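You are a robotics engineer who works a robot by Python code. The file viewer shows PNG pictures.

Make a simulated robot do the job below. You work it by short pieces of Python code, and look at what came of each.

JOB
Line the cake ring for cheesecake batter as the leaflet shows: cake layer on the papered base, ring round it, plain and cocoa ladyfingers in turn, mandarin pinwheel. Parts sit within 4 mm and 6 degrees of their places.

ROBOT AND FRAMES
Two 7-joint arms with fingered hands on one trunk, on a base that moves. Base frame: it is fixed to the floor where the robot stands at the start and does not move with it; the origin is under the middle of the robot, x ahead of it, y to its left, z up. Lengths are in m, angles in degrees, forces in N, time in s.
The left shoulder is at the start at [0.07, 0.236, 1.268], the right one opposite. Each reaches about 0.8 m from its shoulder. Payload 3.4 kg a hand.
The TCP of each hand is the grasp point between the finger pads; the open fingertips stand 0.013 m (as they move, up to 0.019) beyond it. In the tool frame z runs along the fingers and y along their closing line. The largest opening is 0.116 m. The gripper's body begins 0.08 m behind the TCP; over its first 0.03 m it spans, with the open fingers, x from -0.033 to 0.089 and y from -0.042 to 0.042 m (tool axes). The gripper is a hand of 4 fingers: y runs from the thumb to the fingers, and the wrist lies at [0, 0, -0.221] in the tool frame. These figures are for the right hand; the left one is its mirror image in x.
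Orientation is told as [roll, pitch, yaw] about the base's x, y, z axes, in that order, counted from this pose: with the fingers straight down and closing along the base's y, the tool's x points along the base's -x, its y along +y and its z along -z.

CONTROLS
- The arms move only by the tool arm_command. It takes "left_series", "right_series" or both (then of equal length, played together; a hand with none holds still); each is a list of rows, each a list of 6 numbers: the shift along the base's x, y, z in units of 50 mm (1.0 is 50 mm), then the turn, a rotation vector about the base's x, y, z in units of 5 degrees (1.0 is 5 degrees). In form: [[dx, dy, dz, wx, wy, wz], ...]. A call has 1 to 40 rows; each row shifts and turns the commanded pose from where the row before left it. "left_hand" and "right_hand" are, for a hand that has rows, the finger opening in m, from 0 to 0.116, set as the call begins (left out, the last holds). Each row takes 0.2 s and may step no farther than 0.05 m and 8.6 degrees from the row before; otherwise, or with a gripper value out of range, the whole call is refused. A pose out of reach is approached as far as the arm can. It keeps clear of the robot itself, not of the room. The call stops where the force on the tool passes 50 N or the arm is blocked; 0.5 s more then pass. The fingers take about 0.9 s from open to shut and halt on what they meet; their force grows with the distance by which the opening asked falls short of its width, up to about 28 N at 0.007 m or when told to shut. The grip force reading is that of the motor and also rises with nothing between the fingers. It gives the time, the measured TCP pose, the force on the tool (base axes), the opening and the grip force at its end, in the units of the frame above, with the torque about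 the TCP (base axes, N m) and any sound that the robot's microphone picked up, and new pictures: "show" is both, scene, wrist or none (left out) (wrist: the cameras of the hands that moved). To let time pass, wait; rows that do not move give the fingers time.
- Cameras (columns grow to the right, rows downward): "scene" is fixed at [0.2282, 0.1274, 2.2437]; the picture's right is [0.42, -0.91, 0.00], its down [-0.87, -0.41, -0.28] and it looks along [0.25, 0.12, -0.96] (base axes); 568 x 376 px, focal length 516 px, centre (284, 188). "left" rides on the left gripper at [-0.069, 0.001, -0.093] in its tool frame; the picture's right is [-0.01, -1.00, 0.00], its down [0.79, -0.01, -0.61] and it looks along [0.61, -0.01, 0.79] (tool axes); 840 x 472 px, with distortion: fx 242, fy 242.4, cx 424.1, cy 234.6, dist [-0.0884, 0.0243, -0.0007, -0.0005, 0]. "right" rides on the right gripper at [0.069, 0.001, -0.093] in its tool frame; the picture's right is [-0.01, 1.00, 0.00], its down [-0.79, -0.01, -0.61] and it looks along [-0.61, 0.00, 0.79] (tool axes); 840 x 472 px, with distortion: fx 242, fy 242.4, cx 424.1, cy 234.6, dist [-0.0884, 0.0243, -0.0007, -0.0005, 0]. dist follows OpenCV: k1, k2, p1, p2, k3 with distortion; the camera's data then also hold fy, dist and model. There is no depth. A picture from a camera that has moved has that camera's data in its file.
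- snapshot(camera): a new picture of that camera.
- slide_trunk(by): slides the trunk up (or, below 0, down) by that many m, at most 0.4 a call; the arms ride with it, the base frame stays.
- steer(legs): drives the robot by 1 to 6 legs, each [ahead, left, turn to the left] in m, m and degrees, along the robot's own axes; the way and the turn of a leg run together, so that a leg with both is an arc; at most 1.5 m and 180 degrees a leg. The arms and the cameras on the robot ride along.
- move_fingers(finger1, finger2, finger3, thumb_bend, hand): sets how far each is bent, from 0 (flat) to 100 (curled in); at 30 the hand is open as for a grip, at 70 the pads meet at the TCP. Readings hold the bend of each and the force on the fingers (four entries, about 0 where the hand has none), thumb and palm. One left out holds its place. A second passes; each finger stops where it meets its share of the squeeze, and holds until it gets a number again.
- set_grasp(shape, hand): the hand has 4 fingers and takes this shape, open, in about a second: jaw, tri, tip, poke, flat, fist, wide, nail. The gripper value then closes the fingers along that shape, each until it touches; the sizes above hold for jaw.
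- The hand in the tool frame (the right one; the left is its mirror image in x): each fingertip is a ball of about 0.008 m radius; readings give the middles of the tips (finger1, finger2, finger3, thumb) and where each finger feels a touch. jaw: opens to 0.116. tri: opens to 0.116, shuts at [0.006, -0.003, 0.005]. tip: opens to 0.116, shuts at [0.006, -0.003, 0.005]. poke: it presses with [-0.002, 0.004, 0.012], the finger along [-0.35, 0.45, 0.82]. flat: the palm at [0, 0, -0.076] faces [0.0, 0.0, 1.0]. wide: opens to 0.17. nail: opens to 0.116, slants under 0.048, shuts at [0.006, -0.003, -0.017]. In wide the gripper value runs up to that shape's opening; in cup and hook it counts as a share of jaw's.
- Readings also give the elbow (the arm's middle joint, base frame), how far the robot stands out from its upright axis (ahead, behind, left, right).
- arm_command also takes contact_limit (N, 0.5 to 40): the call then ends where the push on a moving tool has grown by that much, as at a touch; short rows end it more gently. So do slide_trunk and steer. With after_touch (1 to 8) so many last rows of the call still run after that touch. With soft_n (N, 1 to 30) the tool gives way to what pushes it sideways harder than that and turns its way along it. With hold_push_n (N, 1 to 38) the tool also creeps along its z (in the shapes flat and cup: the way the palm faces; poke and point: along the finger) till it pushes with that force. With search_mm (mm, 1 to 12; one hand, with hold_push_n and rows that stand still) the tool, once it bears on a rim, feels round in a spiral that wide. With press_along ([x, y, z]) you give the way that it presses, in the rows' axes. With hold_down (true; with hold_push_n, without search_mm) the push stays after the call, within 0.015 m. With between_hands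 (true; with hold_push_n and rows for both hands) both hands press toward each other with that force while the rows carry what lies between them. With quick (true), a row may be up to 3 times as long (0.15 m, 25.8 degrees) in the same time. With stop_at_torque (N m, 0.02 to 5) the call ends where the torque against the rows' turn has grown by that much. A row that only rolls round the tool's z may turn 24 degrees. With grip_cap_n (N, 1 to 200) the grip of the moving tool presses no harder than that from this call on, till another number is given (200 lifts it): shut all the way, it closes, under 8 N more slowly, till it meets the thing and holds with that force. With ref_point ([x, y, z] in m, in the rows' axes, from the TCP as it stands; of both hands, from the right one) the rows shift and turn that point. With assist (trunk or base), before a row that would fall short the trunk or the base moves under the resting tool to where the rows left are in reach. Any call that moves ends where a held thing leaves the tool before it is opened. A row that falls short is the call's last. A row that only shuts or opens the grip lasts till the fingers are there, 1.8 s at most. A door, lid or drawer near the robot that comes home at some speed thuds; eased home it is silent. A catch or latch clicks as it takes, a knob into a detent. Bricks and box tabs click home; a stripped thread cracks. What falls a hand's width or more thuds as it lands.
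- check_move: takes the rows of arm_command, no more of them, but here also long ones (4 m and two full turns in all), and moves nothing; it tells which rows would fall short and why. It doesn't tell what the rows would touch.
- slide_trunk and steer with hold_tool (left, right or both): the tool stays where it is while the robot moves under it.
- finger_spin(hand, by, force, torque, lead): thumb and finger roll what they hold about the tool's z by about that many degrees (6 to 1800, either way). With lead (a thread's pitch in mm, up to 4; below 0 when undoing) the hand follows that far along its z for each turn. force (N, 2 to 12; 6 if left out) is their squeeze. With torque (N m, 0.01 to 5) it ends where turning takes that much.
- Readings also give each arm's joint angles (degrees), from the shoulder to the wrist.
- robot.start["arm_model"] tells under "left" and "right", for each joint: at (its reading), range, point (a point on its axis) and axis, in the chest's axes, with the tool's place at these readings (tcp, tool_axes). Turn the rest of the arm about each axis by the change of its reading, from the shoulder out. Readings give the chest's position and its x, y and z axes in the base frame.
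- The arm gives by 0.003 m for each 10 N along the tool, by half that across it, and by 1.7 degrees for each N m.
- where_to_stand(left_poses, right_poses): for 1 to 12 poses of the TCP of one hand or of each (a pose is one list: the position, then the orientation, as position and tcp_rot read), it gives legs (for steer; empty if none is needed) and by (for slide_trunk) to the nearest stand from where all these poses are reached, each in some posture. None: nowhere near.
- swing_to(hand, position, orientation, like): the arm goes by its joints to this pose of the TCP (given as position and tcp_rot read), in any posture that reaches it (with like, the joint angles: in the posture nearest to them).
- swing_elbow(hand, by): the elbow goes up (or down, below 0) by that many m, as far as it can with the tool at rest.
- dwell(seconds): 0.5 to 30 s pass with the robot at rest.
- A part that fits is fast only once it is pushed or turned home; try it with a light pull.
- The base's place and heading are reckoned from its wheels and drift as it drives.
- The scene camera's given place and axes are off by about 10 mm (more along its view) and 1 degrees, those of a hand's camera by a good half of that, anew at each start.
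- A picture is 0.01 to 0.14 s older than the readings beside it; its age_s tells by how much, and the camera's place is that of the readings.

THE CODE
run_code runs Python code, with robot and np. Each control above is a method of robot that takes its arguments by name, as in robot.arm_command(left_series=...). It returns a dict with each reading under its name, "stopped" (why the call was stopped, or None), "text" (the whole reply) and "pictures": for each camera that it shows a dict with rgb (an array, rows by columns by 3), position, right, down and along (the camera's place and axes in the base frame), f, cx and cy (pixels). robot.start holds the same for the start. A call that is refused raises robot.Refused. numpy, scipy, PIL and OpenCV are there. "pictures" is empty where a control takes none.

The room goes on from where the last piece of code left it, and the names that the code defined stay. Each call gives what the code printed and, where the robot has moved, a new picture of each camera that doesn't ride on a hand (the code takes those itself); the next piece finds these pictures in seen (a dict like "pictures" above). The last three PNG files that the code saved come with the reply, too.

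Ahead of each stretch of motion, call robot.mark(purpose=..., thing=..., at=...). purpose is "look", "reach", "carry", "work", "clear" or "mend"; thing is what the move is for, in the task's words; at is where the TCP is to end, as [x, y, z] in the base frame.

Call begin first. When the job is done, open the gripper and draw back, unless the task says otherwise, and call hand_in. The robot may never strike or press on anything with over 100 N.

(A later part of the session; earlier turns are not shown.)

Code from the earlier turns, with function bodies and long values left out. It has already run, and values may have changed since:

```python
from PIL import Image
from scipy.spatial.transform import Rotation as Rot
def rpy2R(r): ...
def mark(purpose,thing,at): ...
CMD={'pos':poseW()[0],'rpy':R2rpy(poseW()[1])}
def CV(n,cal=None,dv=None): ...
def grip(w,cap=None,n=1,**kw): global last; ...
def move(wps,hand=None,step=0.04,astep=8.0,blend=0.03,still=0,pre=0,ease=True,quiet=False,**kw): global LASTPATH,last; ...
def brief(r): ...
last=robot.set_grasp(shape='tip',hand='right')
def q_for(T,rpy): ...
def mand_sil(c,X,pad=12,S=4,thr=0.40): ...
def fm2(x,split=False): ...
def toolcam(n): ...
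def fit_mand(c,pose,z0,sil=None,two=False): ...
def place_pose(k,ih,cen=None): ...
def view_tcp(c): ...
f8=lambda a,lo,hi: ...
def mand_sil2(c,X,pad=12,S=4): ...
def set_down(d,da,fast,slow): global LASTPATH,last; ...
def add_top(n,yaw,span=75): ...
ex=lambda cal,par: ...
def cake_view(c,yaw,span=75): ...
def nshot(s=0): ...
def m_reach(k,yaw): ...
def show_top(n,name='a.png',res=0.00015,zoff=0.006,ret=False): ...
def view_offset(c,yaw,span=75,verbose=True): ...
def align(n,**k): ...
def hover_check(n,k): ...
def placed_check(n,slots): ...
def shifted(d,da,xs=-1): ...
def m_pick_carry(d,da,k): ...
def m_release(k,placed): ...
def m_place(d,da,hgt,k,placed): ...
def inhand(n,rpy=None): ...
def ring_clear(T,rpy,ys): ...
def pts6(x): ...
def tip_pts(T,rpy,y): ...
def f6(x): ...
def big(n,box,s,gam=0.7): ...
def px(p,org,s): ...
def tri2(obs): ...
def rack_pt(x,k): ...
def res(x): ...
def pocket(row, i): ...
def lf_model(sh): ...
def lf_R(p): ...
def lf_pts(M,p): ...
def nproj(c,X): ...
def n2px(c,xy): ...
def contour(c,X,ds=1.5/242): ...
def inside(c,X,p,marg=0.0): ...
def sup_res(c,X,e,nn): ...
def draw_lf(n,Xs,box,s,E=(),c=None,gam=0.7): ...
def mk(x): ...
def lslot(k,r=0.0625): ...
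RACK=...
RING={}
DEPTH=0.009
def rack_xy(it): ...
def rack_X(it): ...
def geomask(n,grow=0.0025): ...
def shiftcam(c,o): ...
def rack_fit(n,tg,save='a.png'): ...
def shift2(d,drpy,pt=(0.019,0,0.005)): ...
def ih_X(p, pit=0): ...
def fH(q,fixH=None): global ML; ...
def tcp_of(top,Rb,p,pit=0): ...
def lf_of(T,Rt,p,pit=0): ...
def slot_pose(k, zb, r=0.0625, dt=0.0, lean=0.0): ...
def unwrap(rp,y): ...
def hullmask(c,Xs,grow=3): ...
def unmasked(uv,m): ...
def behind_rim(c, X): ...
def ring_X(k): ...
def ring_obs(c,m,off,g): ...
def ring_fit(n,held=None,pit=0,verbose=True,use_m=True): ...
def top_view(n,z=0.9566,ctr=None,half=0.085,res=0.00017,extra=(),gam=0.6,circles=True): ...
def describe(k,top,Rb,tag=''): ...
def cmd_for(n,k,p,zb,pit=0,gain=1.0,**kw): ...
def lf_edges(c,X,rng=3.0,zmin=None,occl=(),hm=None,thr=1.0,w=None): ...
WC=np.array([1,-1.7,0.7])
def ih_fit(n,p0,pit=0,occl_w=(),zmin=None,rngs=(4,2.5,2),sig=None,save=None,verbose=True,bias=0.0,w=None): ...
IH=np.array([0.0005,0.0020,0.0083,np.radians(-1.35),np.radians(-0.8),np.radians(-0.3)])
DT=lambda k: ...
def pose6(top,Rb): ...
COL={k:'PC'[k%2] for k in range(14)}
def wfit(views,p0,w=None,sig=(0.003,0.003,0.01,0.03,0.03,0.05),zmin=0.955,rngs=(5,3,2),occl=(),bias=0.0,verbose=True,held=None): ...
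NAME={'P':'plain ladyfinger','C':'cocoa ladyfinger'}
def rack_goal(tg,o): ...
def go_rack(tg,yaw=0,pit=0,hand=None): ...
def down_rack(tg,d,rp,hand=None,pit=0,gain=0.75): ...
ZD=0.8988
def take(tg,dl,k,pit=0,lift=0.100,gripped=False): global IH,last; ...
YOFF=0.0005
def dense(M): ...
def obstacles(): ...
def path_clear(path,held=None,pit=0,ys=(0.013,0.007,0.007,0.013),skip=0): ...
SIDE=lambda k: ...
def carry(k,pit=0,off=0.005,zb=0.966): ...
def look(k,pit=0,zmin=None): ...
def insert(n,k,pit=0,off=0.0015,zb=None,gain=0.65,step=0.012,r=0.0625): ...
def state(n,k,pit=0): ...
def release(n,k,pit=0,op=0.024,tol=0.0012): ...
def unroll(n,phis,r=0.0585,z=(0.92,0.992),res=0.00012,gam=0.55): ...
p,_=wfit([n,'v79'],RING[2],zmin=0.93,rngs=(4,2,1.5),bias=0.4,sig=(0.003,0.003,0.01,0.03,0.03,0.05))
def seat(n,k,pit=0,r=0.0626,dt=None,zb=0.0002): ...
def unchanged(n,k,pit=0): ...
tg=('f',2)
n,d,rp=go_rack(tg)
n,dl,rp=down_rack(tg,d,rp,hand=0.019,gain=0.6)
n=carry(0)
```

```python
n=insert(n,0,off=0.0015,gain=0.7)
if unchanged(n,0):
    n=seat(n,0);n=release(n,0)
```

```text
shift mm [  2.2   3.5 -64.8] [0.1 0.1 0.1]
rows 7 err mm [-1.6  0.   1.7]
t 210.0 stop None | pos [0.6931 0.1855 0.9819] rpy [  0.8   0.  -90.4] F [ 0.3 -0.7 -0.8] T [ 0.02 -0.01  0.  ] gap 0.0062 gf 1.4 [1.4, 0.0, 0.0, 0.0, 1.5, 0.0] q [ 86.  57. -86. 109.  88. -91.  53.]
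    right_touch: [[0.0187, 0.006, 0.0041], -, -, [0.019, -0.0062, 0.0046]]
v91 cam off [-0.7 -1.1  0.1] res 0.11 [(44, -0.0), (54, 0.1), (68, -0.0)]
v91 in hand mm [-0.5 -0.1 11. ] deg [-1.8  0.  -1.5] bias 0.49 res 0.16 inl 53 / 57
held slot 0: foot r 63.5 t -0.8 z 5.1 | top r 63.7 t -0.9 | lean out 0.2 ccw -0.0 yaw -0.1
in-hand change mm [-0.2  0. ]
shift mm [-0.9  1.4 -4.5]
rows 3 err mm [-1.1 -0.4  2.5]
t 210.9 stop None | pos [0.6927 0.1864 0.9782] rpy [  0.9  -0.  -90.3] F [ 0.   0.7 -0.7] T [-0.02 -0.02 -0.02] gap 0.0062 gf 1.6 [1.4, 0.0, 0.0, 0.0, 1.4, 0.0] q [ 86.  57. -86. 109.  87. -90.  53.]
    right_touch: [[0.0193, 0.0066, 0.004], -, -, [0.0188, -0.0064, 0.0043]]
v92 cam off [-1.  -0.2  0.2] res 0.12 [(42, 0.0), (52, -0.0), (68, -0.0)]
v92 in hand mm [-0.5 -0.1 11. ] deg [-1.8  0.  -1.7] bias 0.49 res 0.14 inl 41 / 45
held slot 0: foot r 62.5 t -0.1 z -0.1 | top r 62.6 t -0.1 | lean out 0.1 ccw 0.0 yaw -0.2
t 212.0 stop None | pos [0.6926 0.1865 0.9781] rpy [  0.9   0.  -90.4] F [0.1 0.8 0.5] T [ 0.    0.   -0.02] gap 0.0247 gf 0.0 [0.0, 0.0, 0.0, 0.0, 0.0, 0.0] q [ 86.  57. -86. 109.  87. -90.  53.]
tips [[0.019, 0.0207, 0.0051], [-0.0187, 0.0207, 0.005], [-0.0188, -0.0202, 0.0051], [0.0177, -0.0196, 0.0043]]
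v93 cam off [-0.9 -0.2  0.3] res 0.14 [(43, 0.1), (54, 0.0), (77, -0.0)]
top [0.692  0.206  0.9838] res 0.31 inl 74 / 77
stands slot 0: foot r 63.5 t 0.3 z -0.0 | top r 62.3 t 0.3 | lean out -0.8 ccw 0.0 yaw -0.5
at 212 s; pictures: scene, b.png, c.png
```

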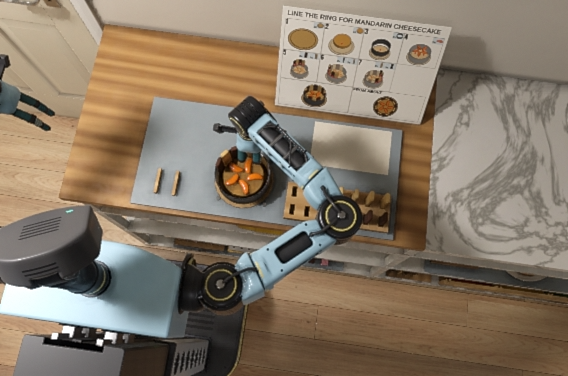

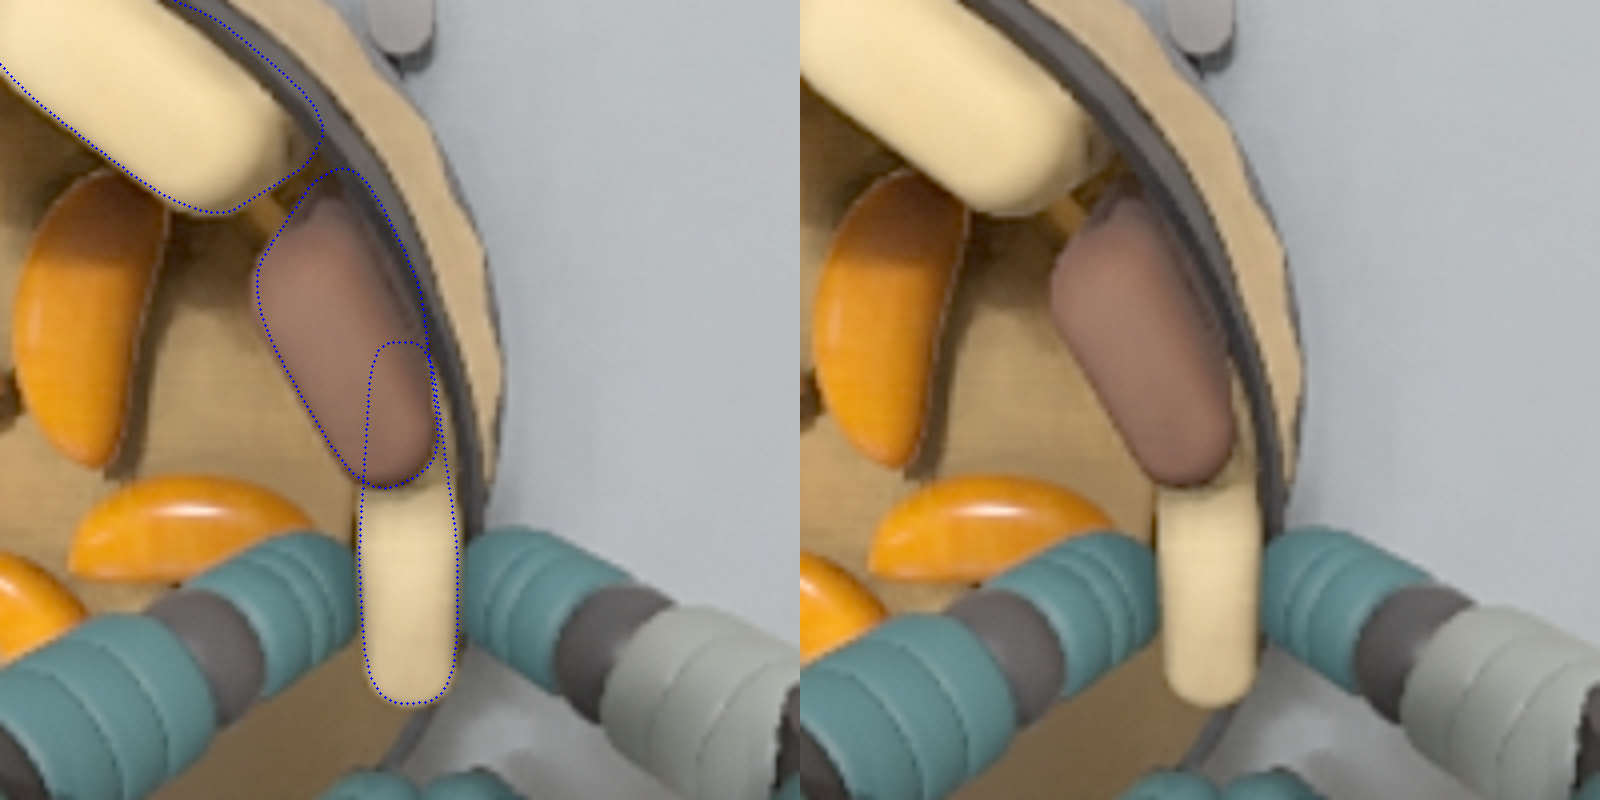

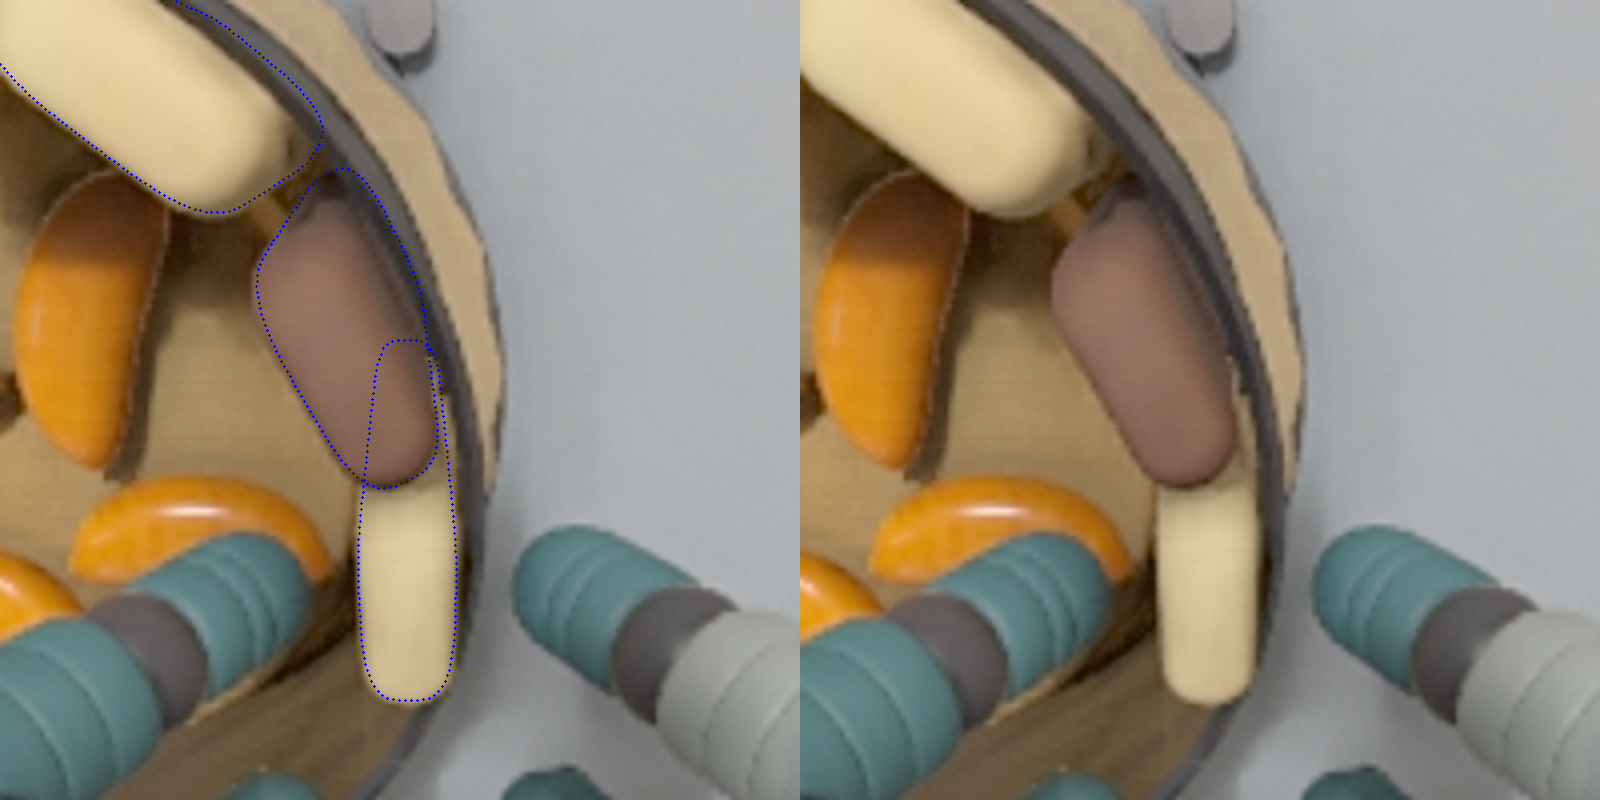

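```python
tg=('f',4);n,d,rp=go_rack(tg,yaw=-180)
```

```text
rows 14 err mm [ 0.8 -0.4  2.7]
t 215.5 stop None | pos [ 0.5422 -0.057   1.0068] rpy [  0.4  -0.3 180. ] F [-1.   0.4  0. ] T [-0.01  0.    0.03] gap 0.0243 gf 0.1 [0.1, 0.1, 0.0, 0.0, 0.1, 0.0] q [ 86. 110. -82. 122.  93. -93. 102.]
v94 cam off [-1.6  0.4  0.1] res 0.33 [(('b', 4), 105), (('b', 3), 92), (('b', 5), 92), (('f', 4), 77), (('f', 3), 44), (('f', 5), 28)] target off [-0.2 -0.2] | to go mm [  1.2  -1.  -29.3] rpy [   0.3   -0.3 -180. ]
at 215 s; pictures: scene, a.png
```

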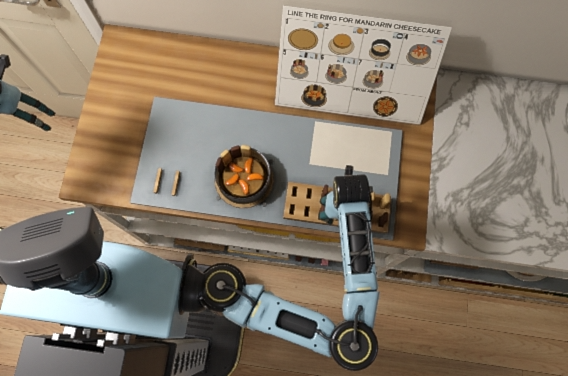

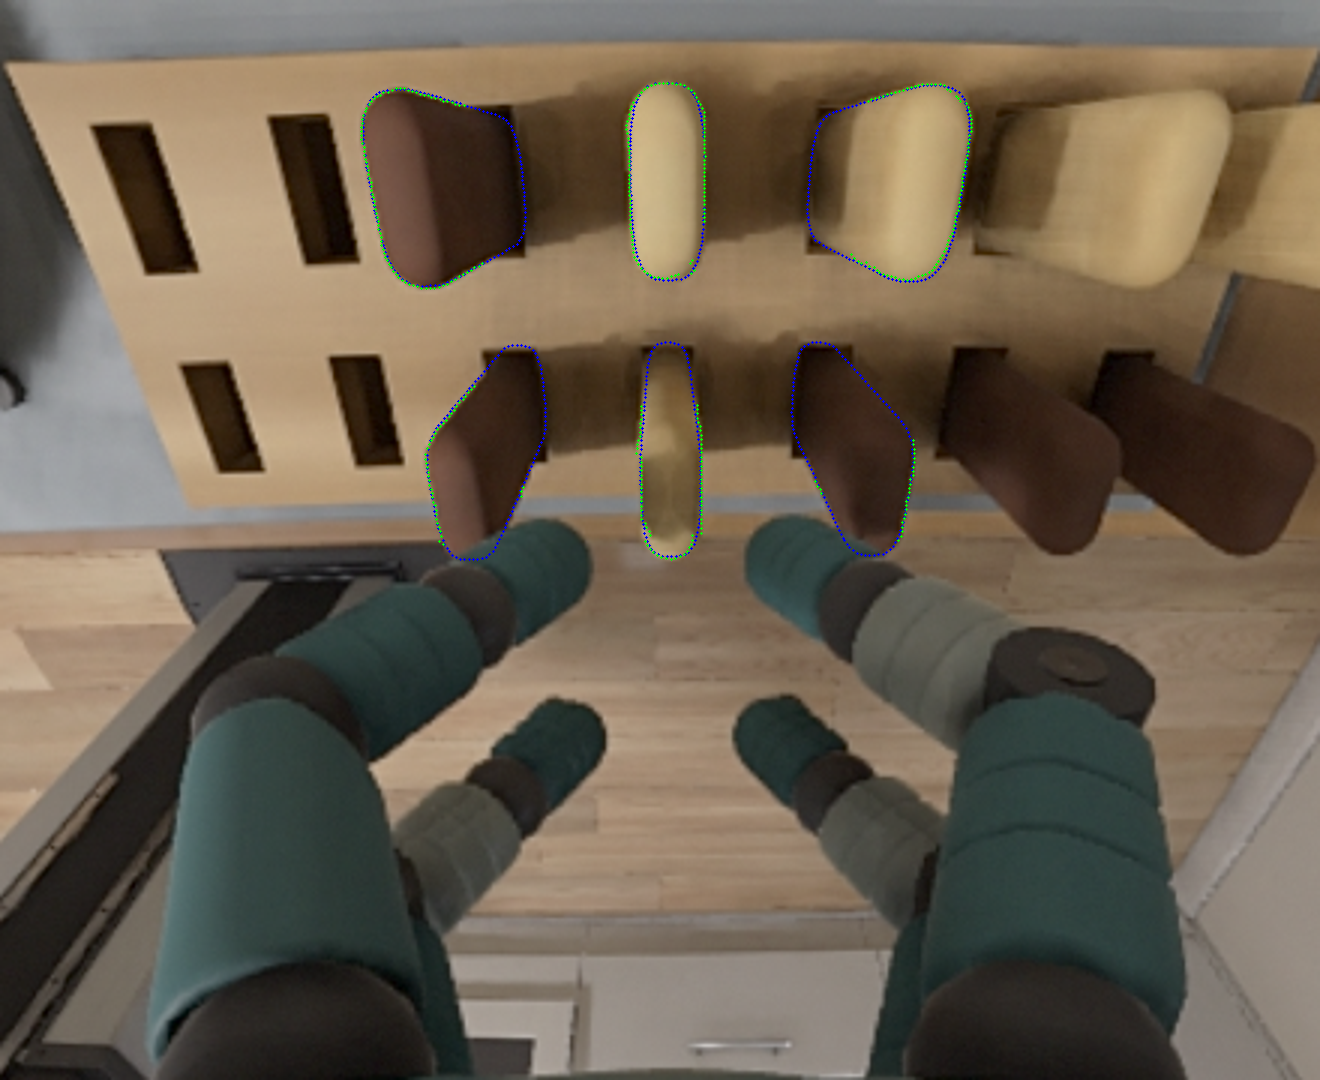

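```python
def down_rack(tg,d,rp,hand=None,pit=0,gain=0.6):
    d=d-rpy2R([0,0,CMD['rpy'][2]])@[0,YOFF,0];d=d*[gain,gain,1]+[0,0,0.0004]
    T,o=shift2(d,np.array([-rp[0]*0.6,0,0]))
    move([(T+[0,0,0.017],o),(T,o)],step=0.012,blend=0.005,hand=hand)
    n=nshot();d,rp=rack_fit(n,tg);dl=Rot.from_euler('z',-rp[2],degrees=True).apply(d);print('biscuit from pinch (along, across, up) mm',(dl*1000).round(1));return n,dl,rp
n,dl,rp=down_rack(tg,d,rp,hand=0.018)
n=take(tg,dl,4)
n=carry(4)
```

```text
rows 4 err mm [-0.8 -0.5  0.7]
t 217.2 stop None | pos [ 0.5414 -0.0574  0.9759] rpy [  0.4  -0.3 180. ] F [-0.1 -0.4  0. ] T [ 0.01 -0.01 -0.02] gap 0.0187 gf 0.0 [0.1, 0.0, 0.0, 0.0, 0.0, 0.0] q [ 86. 111. -88. 123.  90. -88. 102.]
v95 cam off [-1.7  0.8  0.5] res 0.35 [(('b', 4), 135), (('b', 5), 115), (('b', 3), 126), (('f', 4), 71), (('f', 5), 24), (('f', 3), 42)] target off [-0.  -0.2] | to go mm [ 1.5 -0.4  0.1] rpy [  0.2  -0.2 180. ]
biscuit from pinch (along, across, up) mm [-1.5  0.4  0.1]
t 218.5 stop None | pos [ 0.5402 -0.0568  0.9759] rpy [  0.4  -0.3 180. ] F [ 0.4 -0.2  0.3] T [-0.01 -0.02 -0.01] gap 0.0038 gf 1.9 [2.2, 0.0, 0.0, 0.0, 2.1, 0.1] q [ 86. 111. -88. 123.  90. -88. 102.]
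    right_touch: [[0.0192, 0.0068, 0.0053], -, -, [0.0183, -0.0043, 0.0048]]
tips [[0.0194, 0.0142, 0.0052], [-0.0187, 0.0071, 0.0048], [-0.019, -0.0069, 0.0041], [0.0174, -0.011, 0.0053]]
rows 5 err mm [-0.8 -1.5  2.6]
t 220.0 stop None | pos [ 0.5414 -0.0584  1.0778] rpy [ -0.1  -0.1 180. ] F [ 0.2 -0.4  0.5] T [-0.02 -0.02  0.03] gap 0.0041 gf 2.0 [2.1, 0.1, 0.0, 0.0, 2.1, 0.0] q [  91.  108.  -72.  119.   99. -106.  103.]
    right_touch: [[0.0186, 0.0068, 0.0047], -, -, [0.0187, -0.0048, 0.005]]
[[0.0194, 0.0142, 0.0052], [-0.0187, 0.0071, 0.0048], [-0.019, -0.0069, 0.0041], [0.0174, -0.011, 0.0053]]
v96 in hand mm [-0.3  1.9  9.1] deg [-2.7  1.5 -5.1] bias 0.0 res 0.33 inl 82 / 100
clear mm: hand-biscuits 56.4 held-biscuits 6.4 held-ring 9.5
rows 10 err mm [ 0.1 -0.8  2.9]
t 223.3 stop None | pos [0.592  0.2612 1.0503] rpy [   3.    -1.9 -162.3] F [ 0.9 -0.7 -0.6] T [-0.02 -0.02  0.05] gap 0.0041 gf 2.1 [2.7, 0.0, 0.0, 0.0, 2.8, 0.1] q [  98.   49.  -84.  126.  102. -100.  150.]
    right_touch: [[0.0185, 0.0069, 0.006], -, -, [0.0189, -0.0058, 0.0047]]
v97 cam off [-0.5 -1.7  0.2] res 0.17 [(28, 0.1), (21, -0.1), (61, -0.1)]
v97 in hand mm [-1.5  1.3  9.1] deg [-0.8  0.3 -1.3] bias 0.5 res 0.26 inl 78 / 89
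held slot 4: foot r 61.8 t 5.9 z 71.7 | top r 62.4 t 5.6 | lean out 0.4 ccw -0.2 yaw -0.3
at 223 s; pictures: scene, a.png, b.png
```

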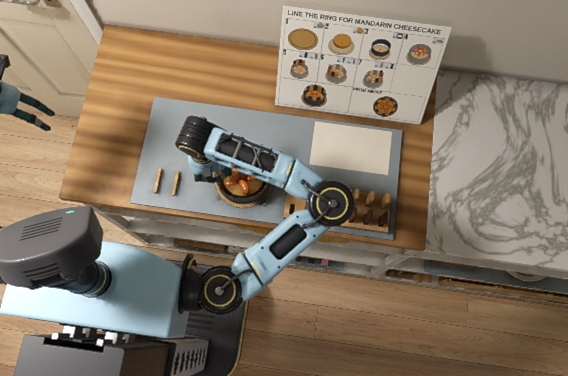

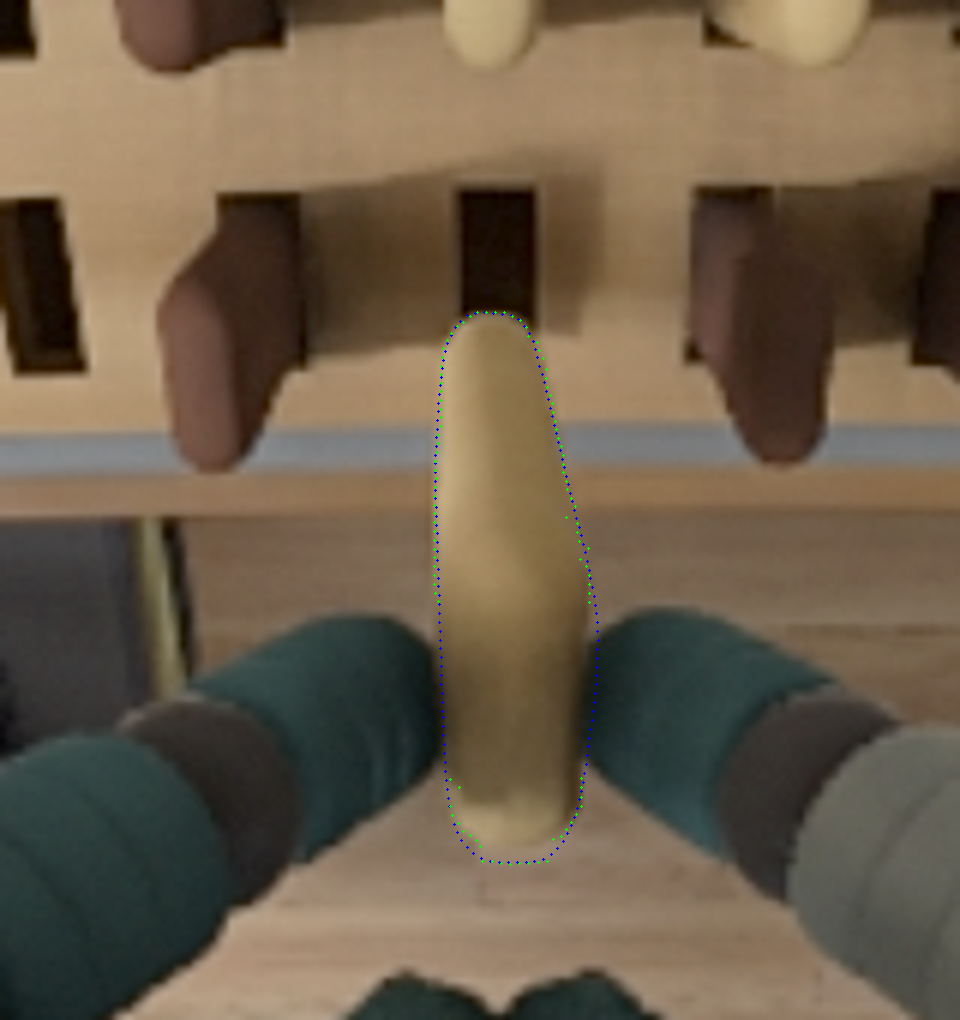

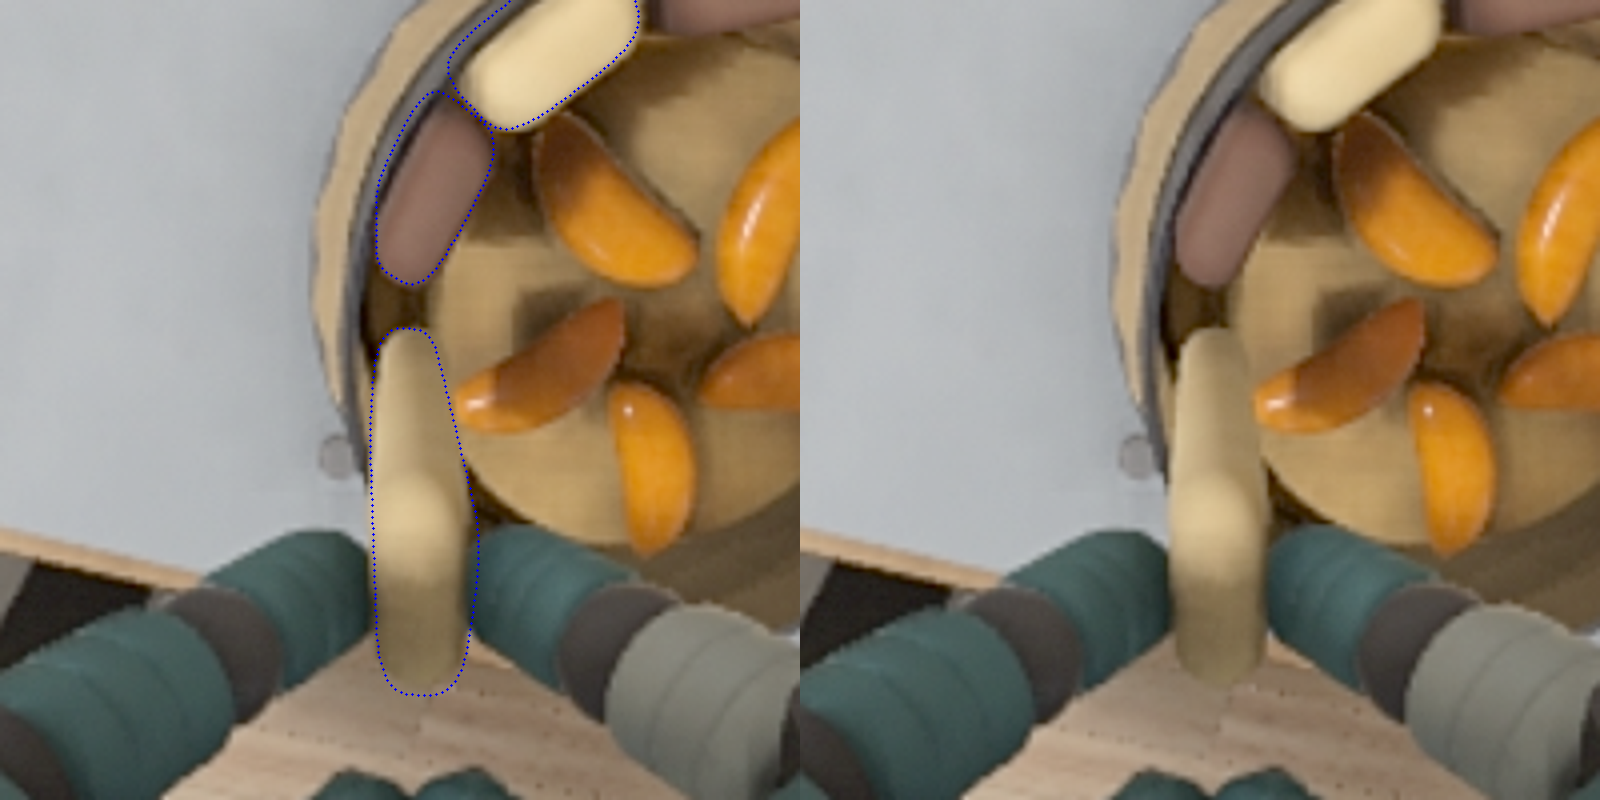

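```python
SIG=np.array([0.0003,0.0005,0.0002,0.015,0.006,0.012])
p0=np.array([-0.0015,0.0014,0.0091,-0.015,0,-0.012])
for v in ('v96','v97'):
    pa=ih_fit(v,p0,sig=SIG,bias=0.5,rngs=(3,2));pb=ih_fit(v,p0,sig=SIG,bias=0.3,rngs=(3,2),w=[-0.5,1.5,-1],save='a.png')
IH=(pa+pb)/2
T,Rt=view_tcp(CV(n));describe(4,*lf_of(T,Rt,IH))
Image.fromarray(draw_lf(n,[T+ih_X(IH)@Rt.T],(340,70,500,240),6)).save('b.png')
```

```text
v96 in hand mm [-1.9  1.5  9.1] deg [-1.8 -0.  -0.8] bias 0.52 res 0.26 inl 90 / 95
v96 in hand mm [-2.1  1.1  9.1] deg [-1.6 -0.1 -2.6] bias 0.3 res 0.25 inl 80 / 85
v97 in hand mm [-1.7  1.3  9.1] deg [-0.5  0.  -0.6] bias 0.86 res 0.15 inl 84 / 91
v97 in hand mm [-2.2  1.2  9.1] deg [-1.3 -0.3 -0.9] bias 0.31 res 0.37 inl 39 / 56
 slot 4: foot r 60.2 t 6.4 z 71.8 | top r 63.4 t 3.6 | lean out 2.1 ccw -1.9 yaw 4.0
at 223 s; pictures: a.png, b.png
```

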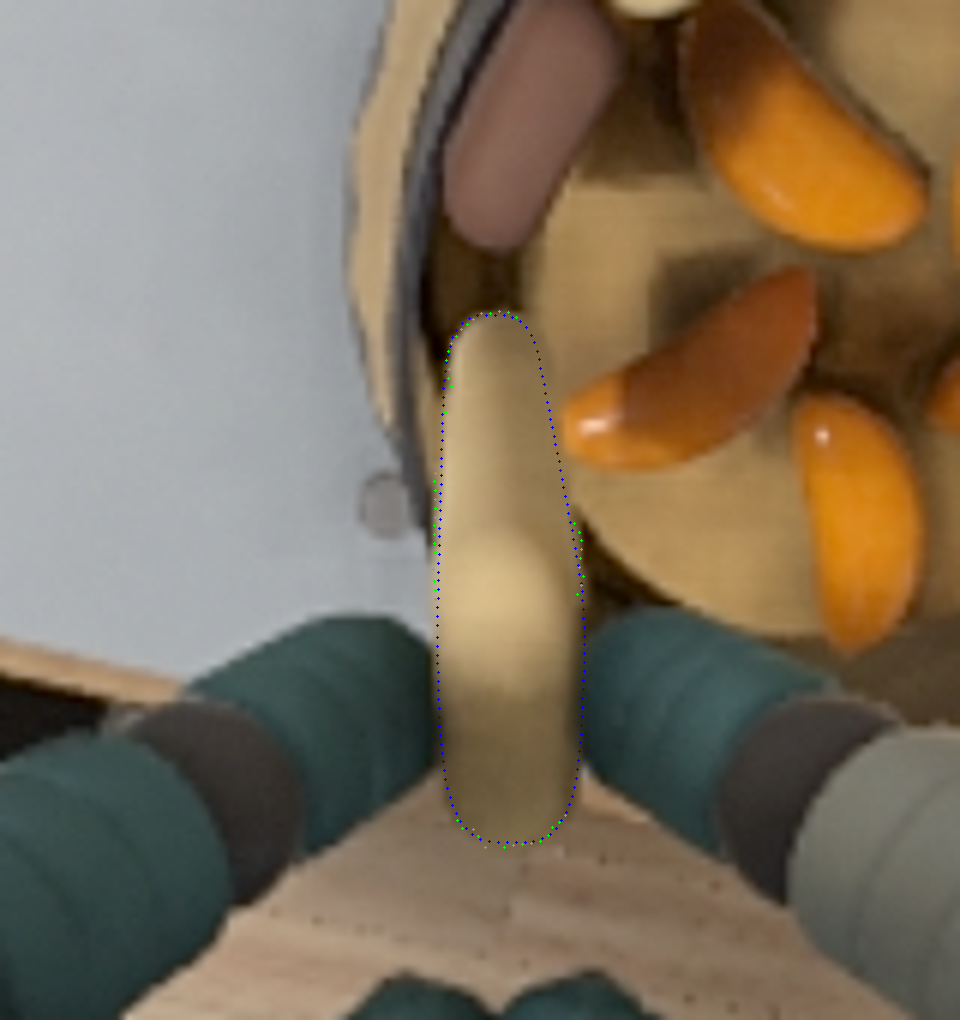

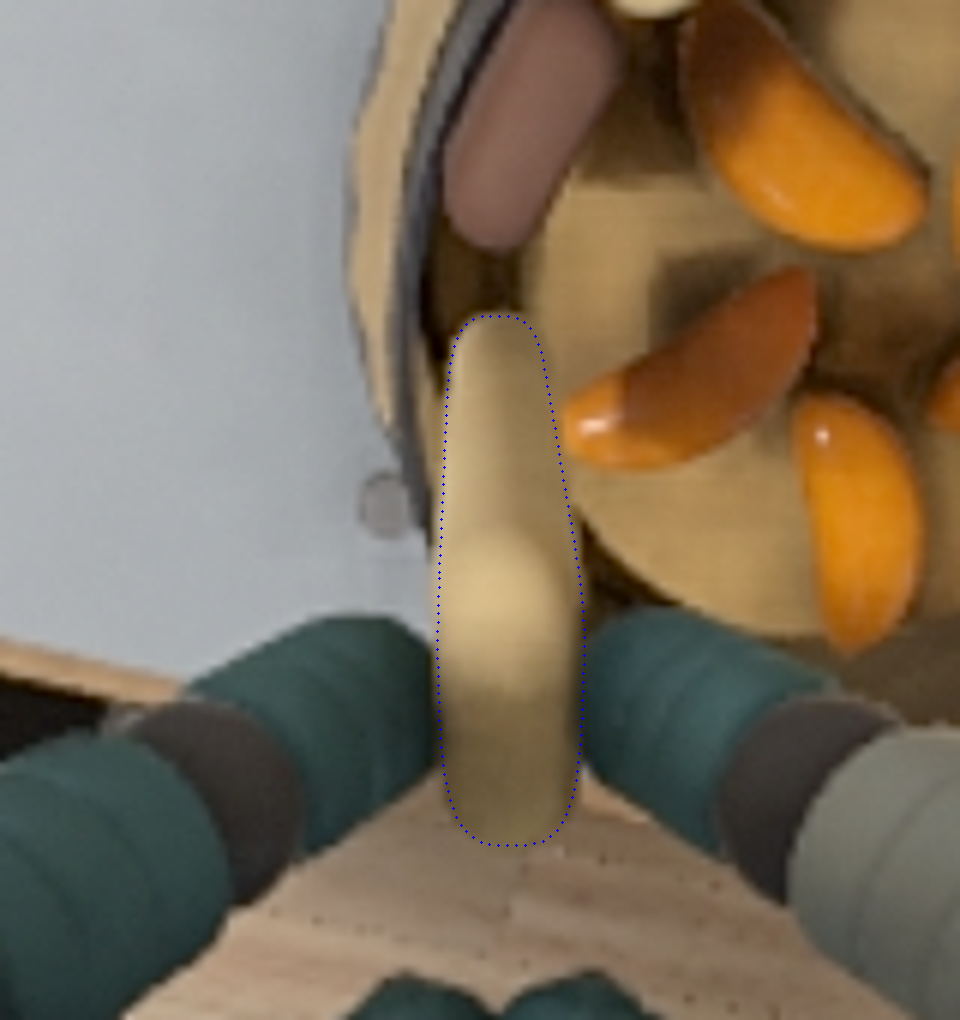

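```python
def insert(n,k,pit=0,off=0.0015,zb=None,gain=0.7,step=0.012,r=0.0625,rgain=0.7):
    zb=ZD+0.004 if zb is None else zb
    T,Rt=view_tcp(CV(n));e=(T-CMD['pos'])[:2]
    T1,o1=cmd_for(n,k,IH,zb,pit,lean=0.3,dt=DT(k)+SIDE(k)*off,r=r,gain=rgain);T1[:2]+=(1-gain)*e
    print('shift mm',((T1-CMD['pos'])*1000).round(1),(o1-CMD['rpy']).round(1))
    move([([T1[0],T1[1],CMD['pos'][2]-0.010],o1),(T1,o1)],step=step,blend=0.005);return look(k,pit,zmin=0.94)
def take(tg,dl,k,pit=0,lift=0.100,gripped=False):
    global IH,last
    assert abs(dl[0])<0.003 and abs(dl[1]-YOFF)<0.003 and abs(dl[2])<0.003,dl
    if not gripped: grip(0.002,cap=2.0)
    for i in range(2):
        ff=last['right_finger forces']
        if ff[0]>1 and ff[4]>1: break
        last=robot.arm_command(right_series=[[0.]*6]);brief(last)
    ff=last['right_finger forces'];assert ff[0]>1 and ff[4]>1,ff
    col=RACK.pop(tg);assert col==COL[k]
    top,Rb=slot_pose(k,ZD);mark('carry',NAME[col],tcp_of(top,Rb,np.array([0,0,DEPTH,0,0,0]),pit)[0])
    move([(CMD['pos']+[0,0,lift],CMD['rpy'])],step=0.025)
    tp=np.array(last['right_fingertips']);y0=(tp[0,1]+tp[3,1])/2;print(tp.tolist())
    n=nshot();IH=ih_fit(n,[dl[0],y0,DEPTH+dl[2],np.clip((dl[1]-y0)/0.08,-0.05,0.05),0,-0.008],pit=pit,save='a.png',bias=0.5,rngs=(4,3,2),sig=SIG);return n
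n=insert(n,4,rgain=1.0,gain=0.8)
if unchanged(n,4):
    n=seat(n,4);n=release(n,4)
```

```text
shift mm [  1.7   1.5 -68.4] [-1.7  2.1 -4. ]
rows 7 err mm [ 0.4 -1.4  1.2]
t 225.3 stop None | pos [0.594  0.2621 0.9803] rpy [   1.3    0.1 -166.2] F [ 0.2 -0.5  0.4] T [-0.01  0.    0.01] gap 0.0041 gf 2.2 [2.6, 0.1, 0.1, 0.0, 2.8, 0.1] q [ 89.  52. -90. 130.  88. -91. 154.]
    right_touch: [[0.0202, 0.0067, 0.0048], -, -, [0.0191, -0.005, 0.0054]]
v98 cam off [-1.1 -0.2  0.1] res 0.12 [(24, 0.1), (36, 0.0), (51, -0.1)]
v98 in hand mm [-2.1  0.8  9.1] deg [-1.  -0.1 -4.3] bias 0.5 res 0.21 inl 35 / 38
held slot 4: foot r 62.3 t 3.1 z 2.0 | top r 62.8 t 3.1 | lean out 0.3 ccw -0.0 yaw 0.1
in-hand change mm [-0.2 -0.4]
shift mm [ 2.8  1.  -1.4]
rows 3 err mm [ 0.6 -0.8  2.6]
t 226.2 stop None | pos [0.5969 0.2636 0.9803] rpy [   1.3    0.1 -166.2] F [ 0.1 -0.7  1.3] T [ 0.01 -0.   -0.02] gap 0.0041 gf 1.9 [2.7, 0.0, 0.0, 0.0, 2.7, 0.0] q [ 89.  52. -90. 129.  88. -91. 154.]
    right_touch: [[0.0192, 0.0073, 0.0044], -, -, [0.0177, -0.0045, 0.0048]]
v99 cam off [-1.5  0.3  0.2] res 0.12 [(20, 0.1), (28, -0.0), (48, -0.2)]
v99 in hand mm [-1.9  1.3  9.1] deg [-2.1 -0.1 -1. ] bias 0.52 res 0.17 inl 29 / 30
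held slot 4: foot r 62.5 t -0.6 z 0.7 | top r 63.1 t -0.6 | lean out 0.4 ccw 0.0 yaw 0.1
t 227.3 stop None | pos [0.597  0.2636 0.9802] rpy [   1.3    0.2 -166.2] F [-0.7 -0.4  0.2] T [-0.01 -0.02 -0.01] gap 0.023 gf 0.0 [0.0, 0.1, 0.0, 0.1, 0.0, 0.0] q [ 89.  52. -90. 129.  88. -91. 154.]
tips [[0.0188, 0.0206, 0.0051], [-0.0179, 0.0199, 0.0049], [-0.019, -0.0194, 0.0055], [0.0176, -0.0198, 0.0048]]
v100 cam off [-1.5  0.4  0.2] res 0.13 [(21, 0.1), (32, -0.0), (57, -0.1)]
top [0.615  0.2672 0.9838] res 0.37 inl 59 / 74
stands slot 4: foot r 62.7 t 0.6 z 0.0 | top r 63.2 t 0.7 | lean out 0.3 ccw 0.0 yaw 8.3
at 227 s; pictures: scene, b.png, c.png
```

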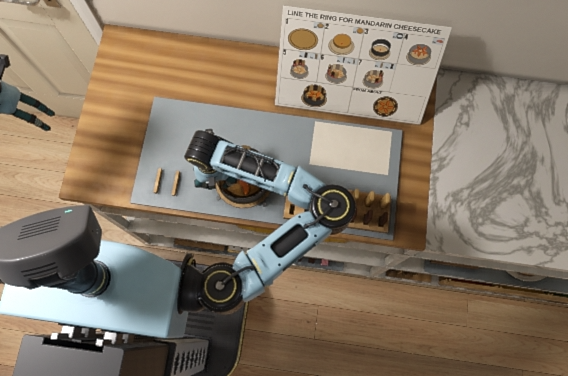

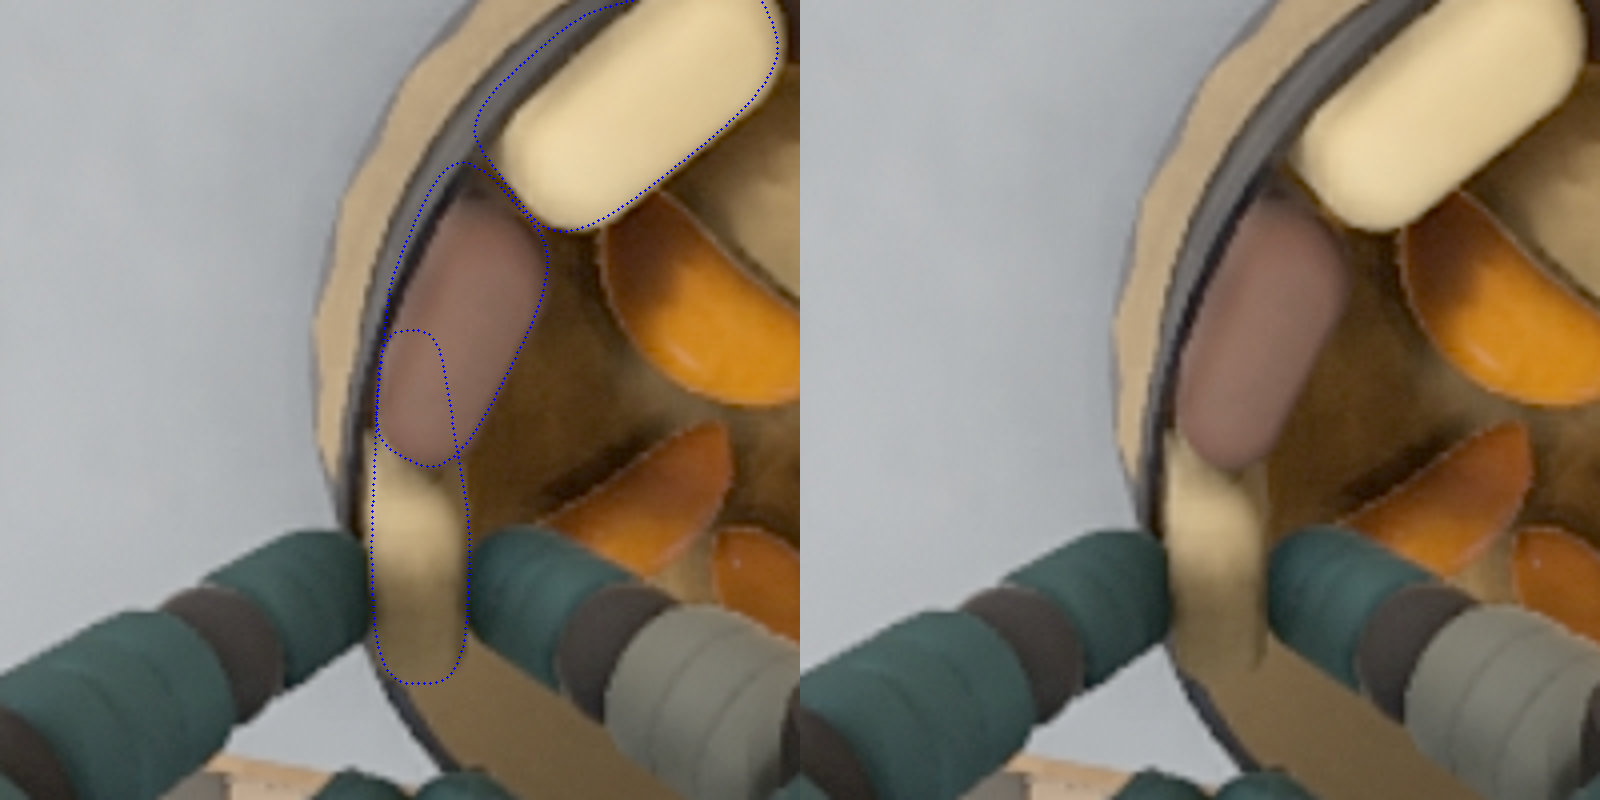

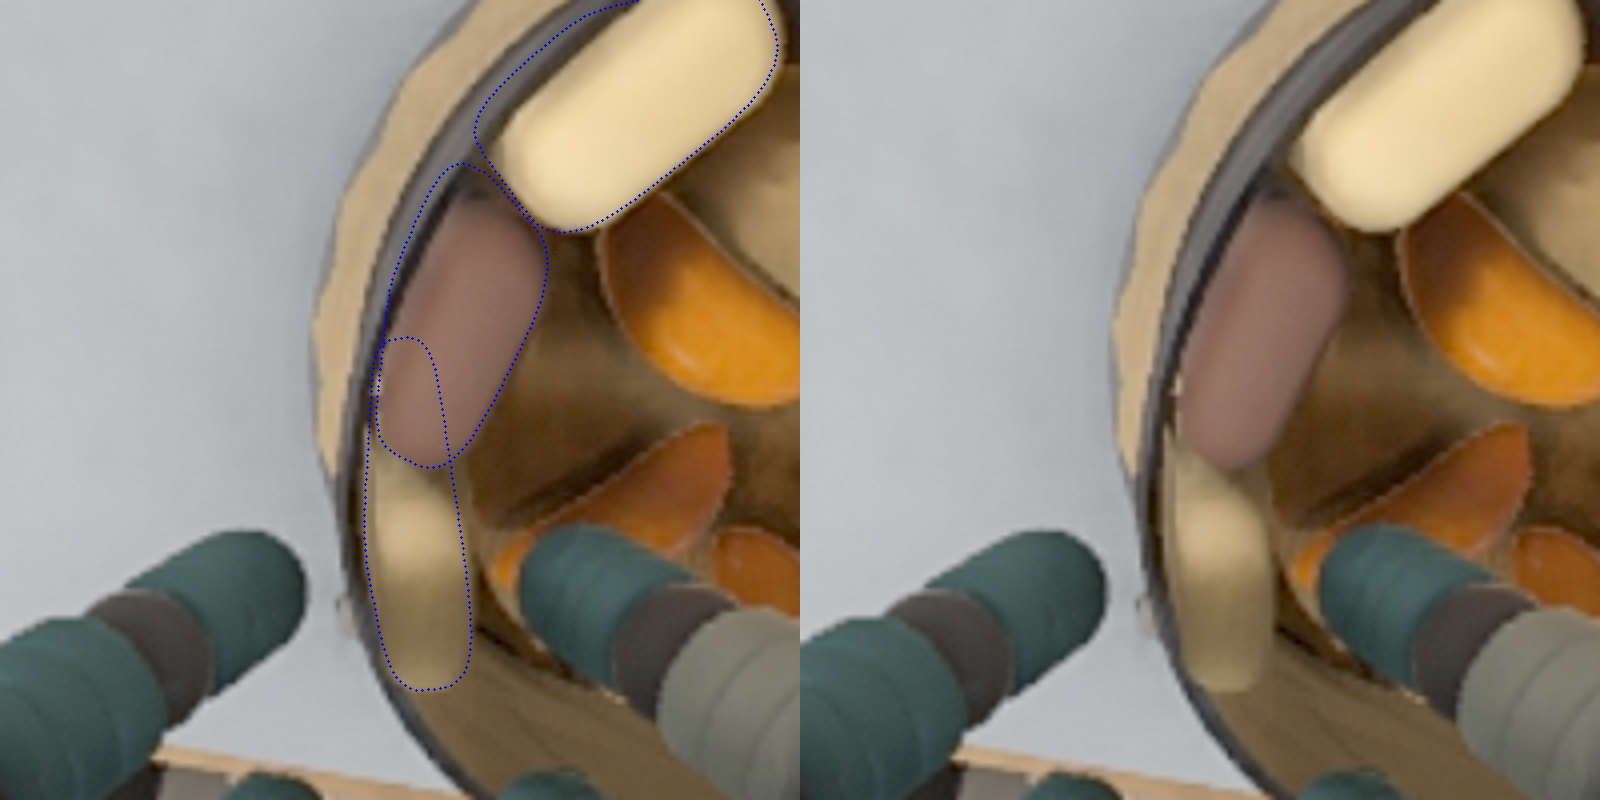

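```python
def nominal(k,r=0.0626,dt=0.0): return pose6(*slot_pose(k,ZD,r=r,dt=dt))
RING[4]=nominal(4,0.0623,0.0003)
def nb_fit(n,j,pit=0,upd=True):
    p,ni=wfit([n],RING[j],w=WC if COL[j]=='C' else [0.33,0.33,0.33],zmin=0.966,rngs=(3,2,1.5),sig=(0.002,0.002,0.0001,0.004,0.004,0.05),held=(IH,pit),bias=0.0,verbose=False)
    describe(j,p[:3],lf_R(p),'neighbour (%d pts)'%ni)
    if upd and ni>30: RING[j]=p
tg=('f',3);n,d,rp=go_rack(tg,yaw=-180)
n,dl,rp=down_rack(tg,d,rp)
n=take(tg,dl,5)
n=carry(5);nb_fit(n,4)
```

```text
rows 10 err mm [ 1.8 -1.   0.5]
t 230.3 stop None | pos [ 0.5432 -0.0175  1.0046] rpy [ -0.1  -0.2 179.9] F [ 0.3 -0.1  0.1] T [-0.   -0.01 -0.01] gap 0.0228 gf 0.0 [0.0, 0.1, 0.1, 0.1, 0.1, 0.0] q [ 90. 109. -86. 129.  93. -93. 110.]
v101 cam off [-1.6  0.8  1.3] res 0.2 [(('b', 3), 88), (('b', 4), 84), (('f', 3), 69), (('b', 5), 120), (('f', 5), 71), (('f', 6), 90)] target off [-0.3 -0.1] | to go mm [  0.8   0.3 -28.5] rpy [ -0.1  -0.2 179.9]
rows 4 err mm [0.6 0.3 1.1]
t 231.5 stop None | pos [ 0.5426 -0.0157  0.9771] rpy [  0.   -0.2 179.9] F [ 0.2  0.3 -1.1] T [-0.02  0.01  0.  ] gap 0.0228 gf 0.2 [0.0, 0.2, 0.1, 0.1, 0.1, 0.0] q [ 87. 109. -89. 129.  90. -88. 111.]
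v102 cam off [-0.5  0.7  0.6] res 0.25 [(('b', 3), 116), (('b', 4), 120), (('f', 3), 90), (('b', 5), 164), (('f', 5), 82), (('f', 6), 122)] target off [-0.3 -0.1] | to go mm [ 0.5 -1.8 -0.7] rpy [  0.1  -0.2 180. ]
biscuit from pinch (along, across, up) mm [-0.5  1.8 -0.7]
t 232.8 stop None | pos [ 0.5426 -0.0162  0.9767] rpy [ -0.1  -0.2 179.9] F [-0.5  0.3 -0.1] T [-0.02  0.02 -0.02] gap 0.0029 gf 2.0 [1.3, 0.0, 0.0, 0.1, 1.4, 0.1] q [ 87. 109. -89. 129.  90. -88. 110.]
    right_touch: [[0.0185, 0.0061, 0.0055], -, -, [0.0182, -0.0054, 0.0046]]
tips [[0.0192, 0.0145, 0.0048], [-0.0188, 0.0055, 0.0049], [-0.0187, -0.008, 0.0053], [0.0178, -0.0122, 0.0042]]
rows 5 err mm [-1.9 -0.4 -0.8]
t 234.4 stop None | pos [ 0.5401 -0.0164  1.0752] rpy [  0.   -0.1 179.9] F [ 0.7 -0.  -0.2] T [ 0.01 -0.    0.  ] gap 0.0038 gf 1.7 [2.8, 0.1, 0.0, 0.0, 2.9, 0.0] q [  95.  106.  -76.  126.  100. -106.  112.]
    right_touch: [[0.0186, 0.0067, 0.0048], -, -, [0.0195, -0.0052, 0.0049]]
[[0.0193, 0.0134, 0.0044], [-0.0188, 0.0055, 0.0049], [-0.0191, -0.0073, 0.0034], [0.0183, -0.0108, 0.0053]]
v103 in hand mm [-0.6  0.9  8.3] deg [ 0.4  0.  -0.4] bias 0.66 res 0.21 inl 94 / 94
clear mm: hand-biscuits 56.6 held-biscuits 5.8 held-ring 9.4
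rows 8 err mm [-1.6 -0.   2.4]
t 236.7 stop None | pos [0.5691 0.24   1.0501] rpy [   0.1    0.  -141.4] F [-0.2  0.8  0.7] T [-0.02 -0.04 -0.01] gap 0.0038 gf 1.2 [2.8, 0.0, 0.1, 0.0, 2.9, 0.0] q [ 95.  59. -82. 135. 101. -97. 128.]
    right_touch: [[0.0188, 0.0073, 0.0056], -, -, [0.0191, -0.0045, 0.0052]]
v104 cam off [-1.1  0.5 -0. ] res 0.16 [(41, 0.2), (22, -0.1), (52, -0.0)]
v104 in hand mm [-0.7  0.7  8.2] deg [ 0.3  0.3 -1. ] bias 0.02 res 0.3 inl 66 / 74
held slot 5: foot r 63.2 t 7.2 z 69.5 | top r 64.0 t 7.1 | lean out 0.5 ccw -0.1 yaw -0.3
neighbour (45 pts) slot 4: foot r 62.5 t 0.7 z -0.0 | top r 62.5 t 0.7 | lean out 0.0 ccw 0.0 yaw 0.3
at 237 s; pictures: scene, a.png, b.png
```

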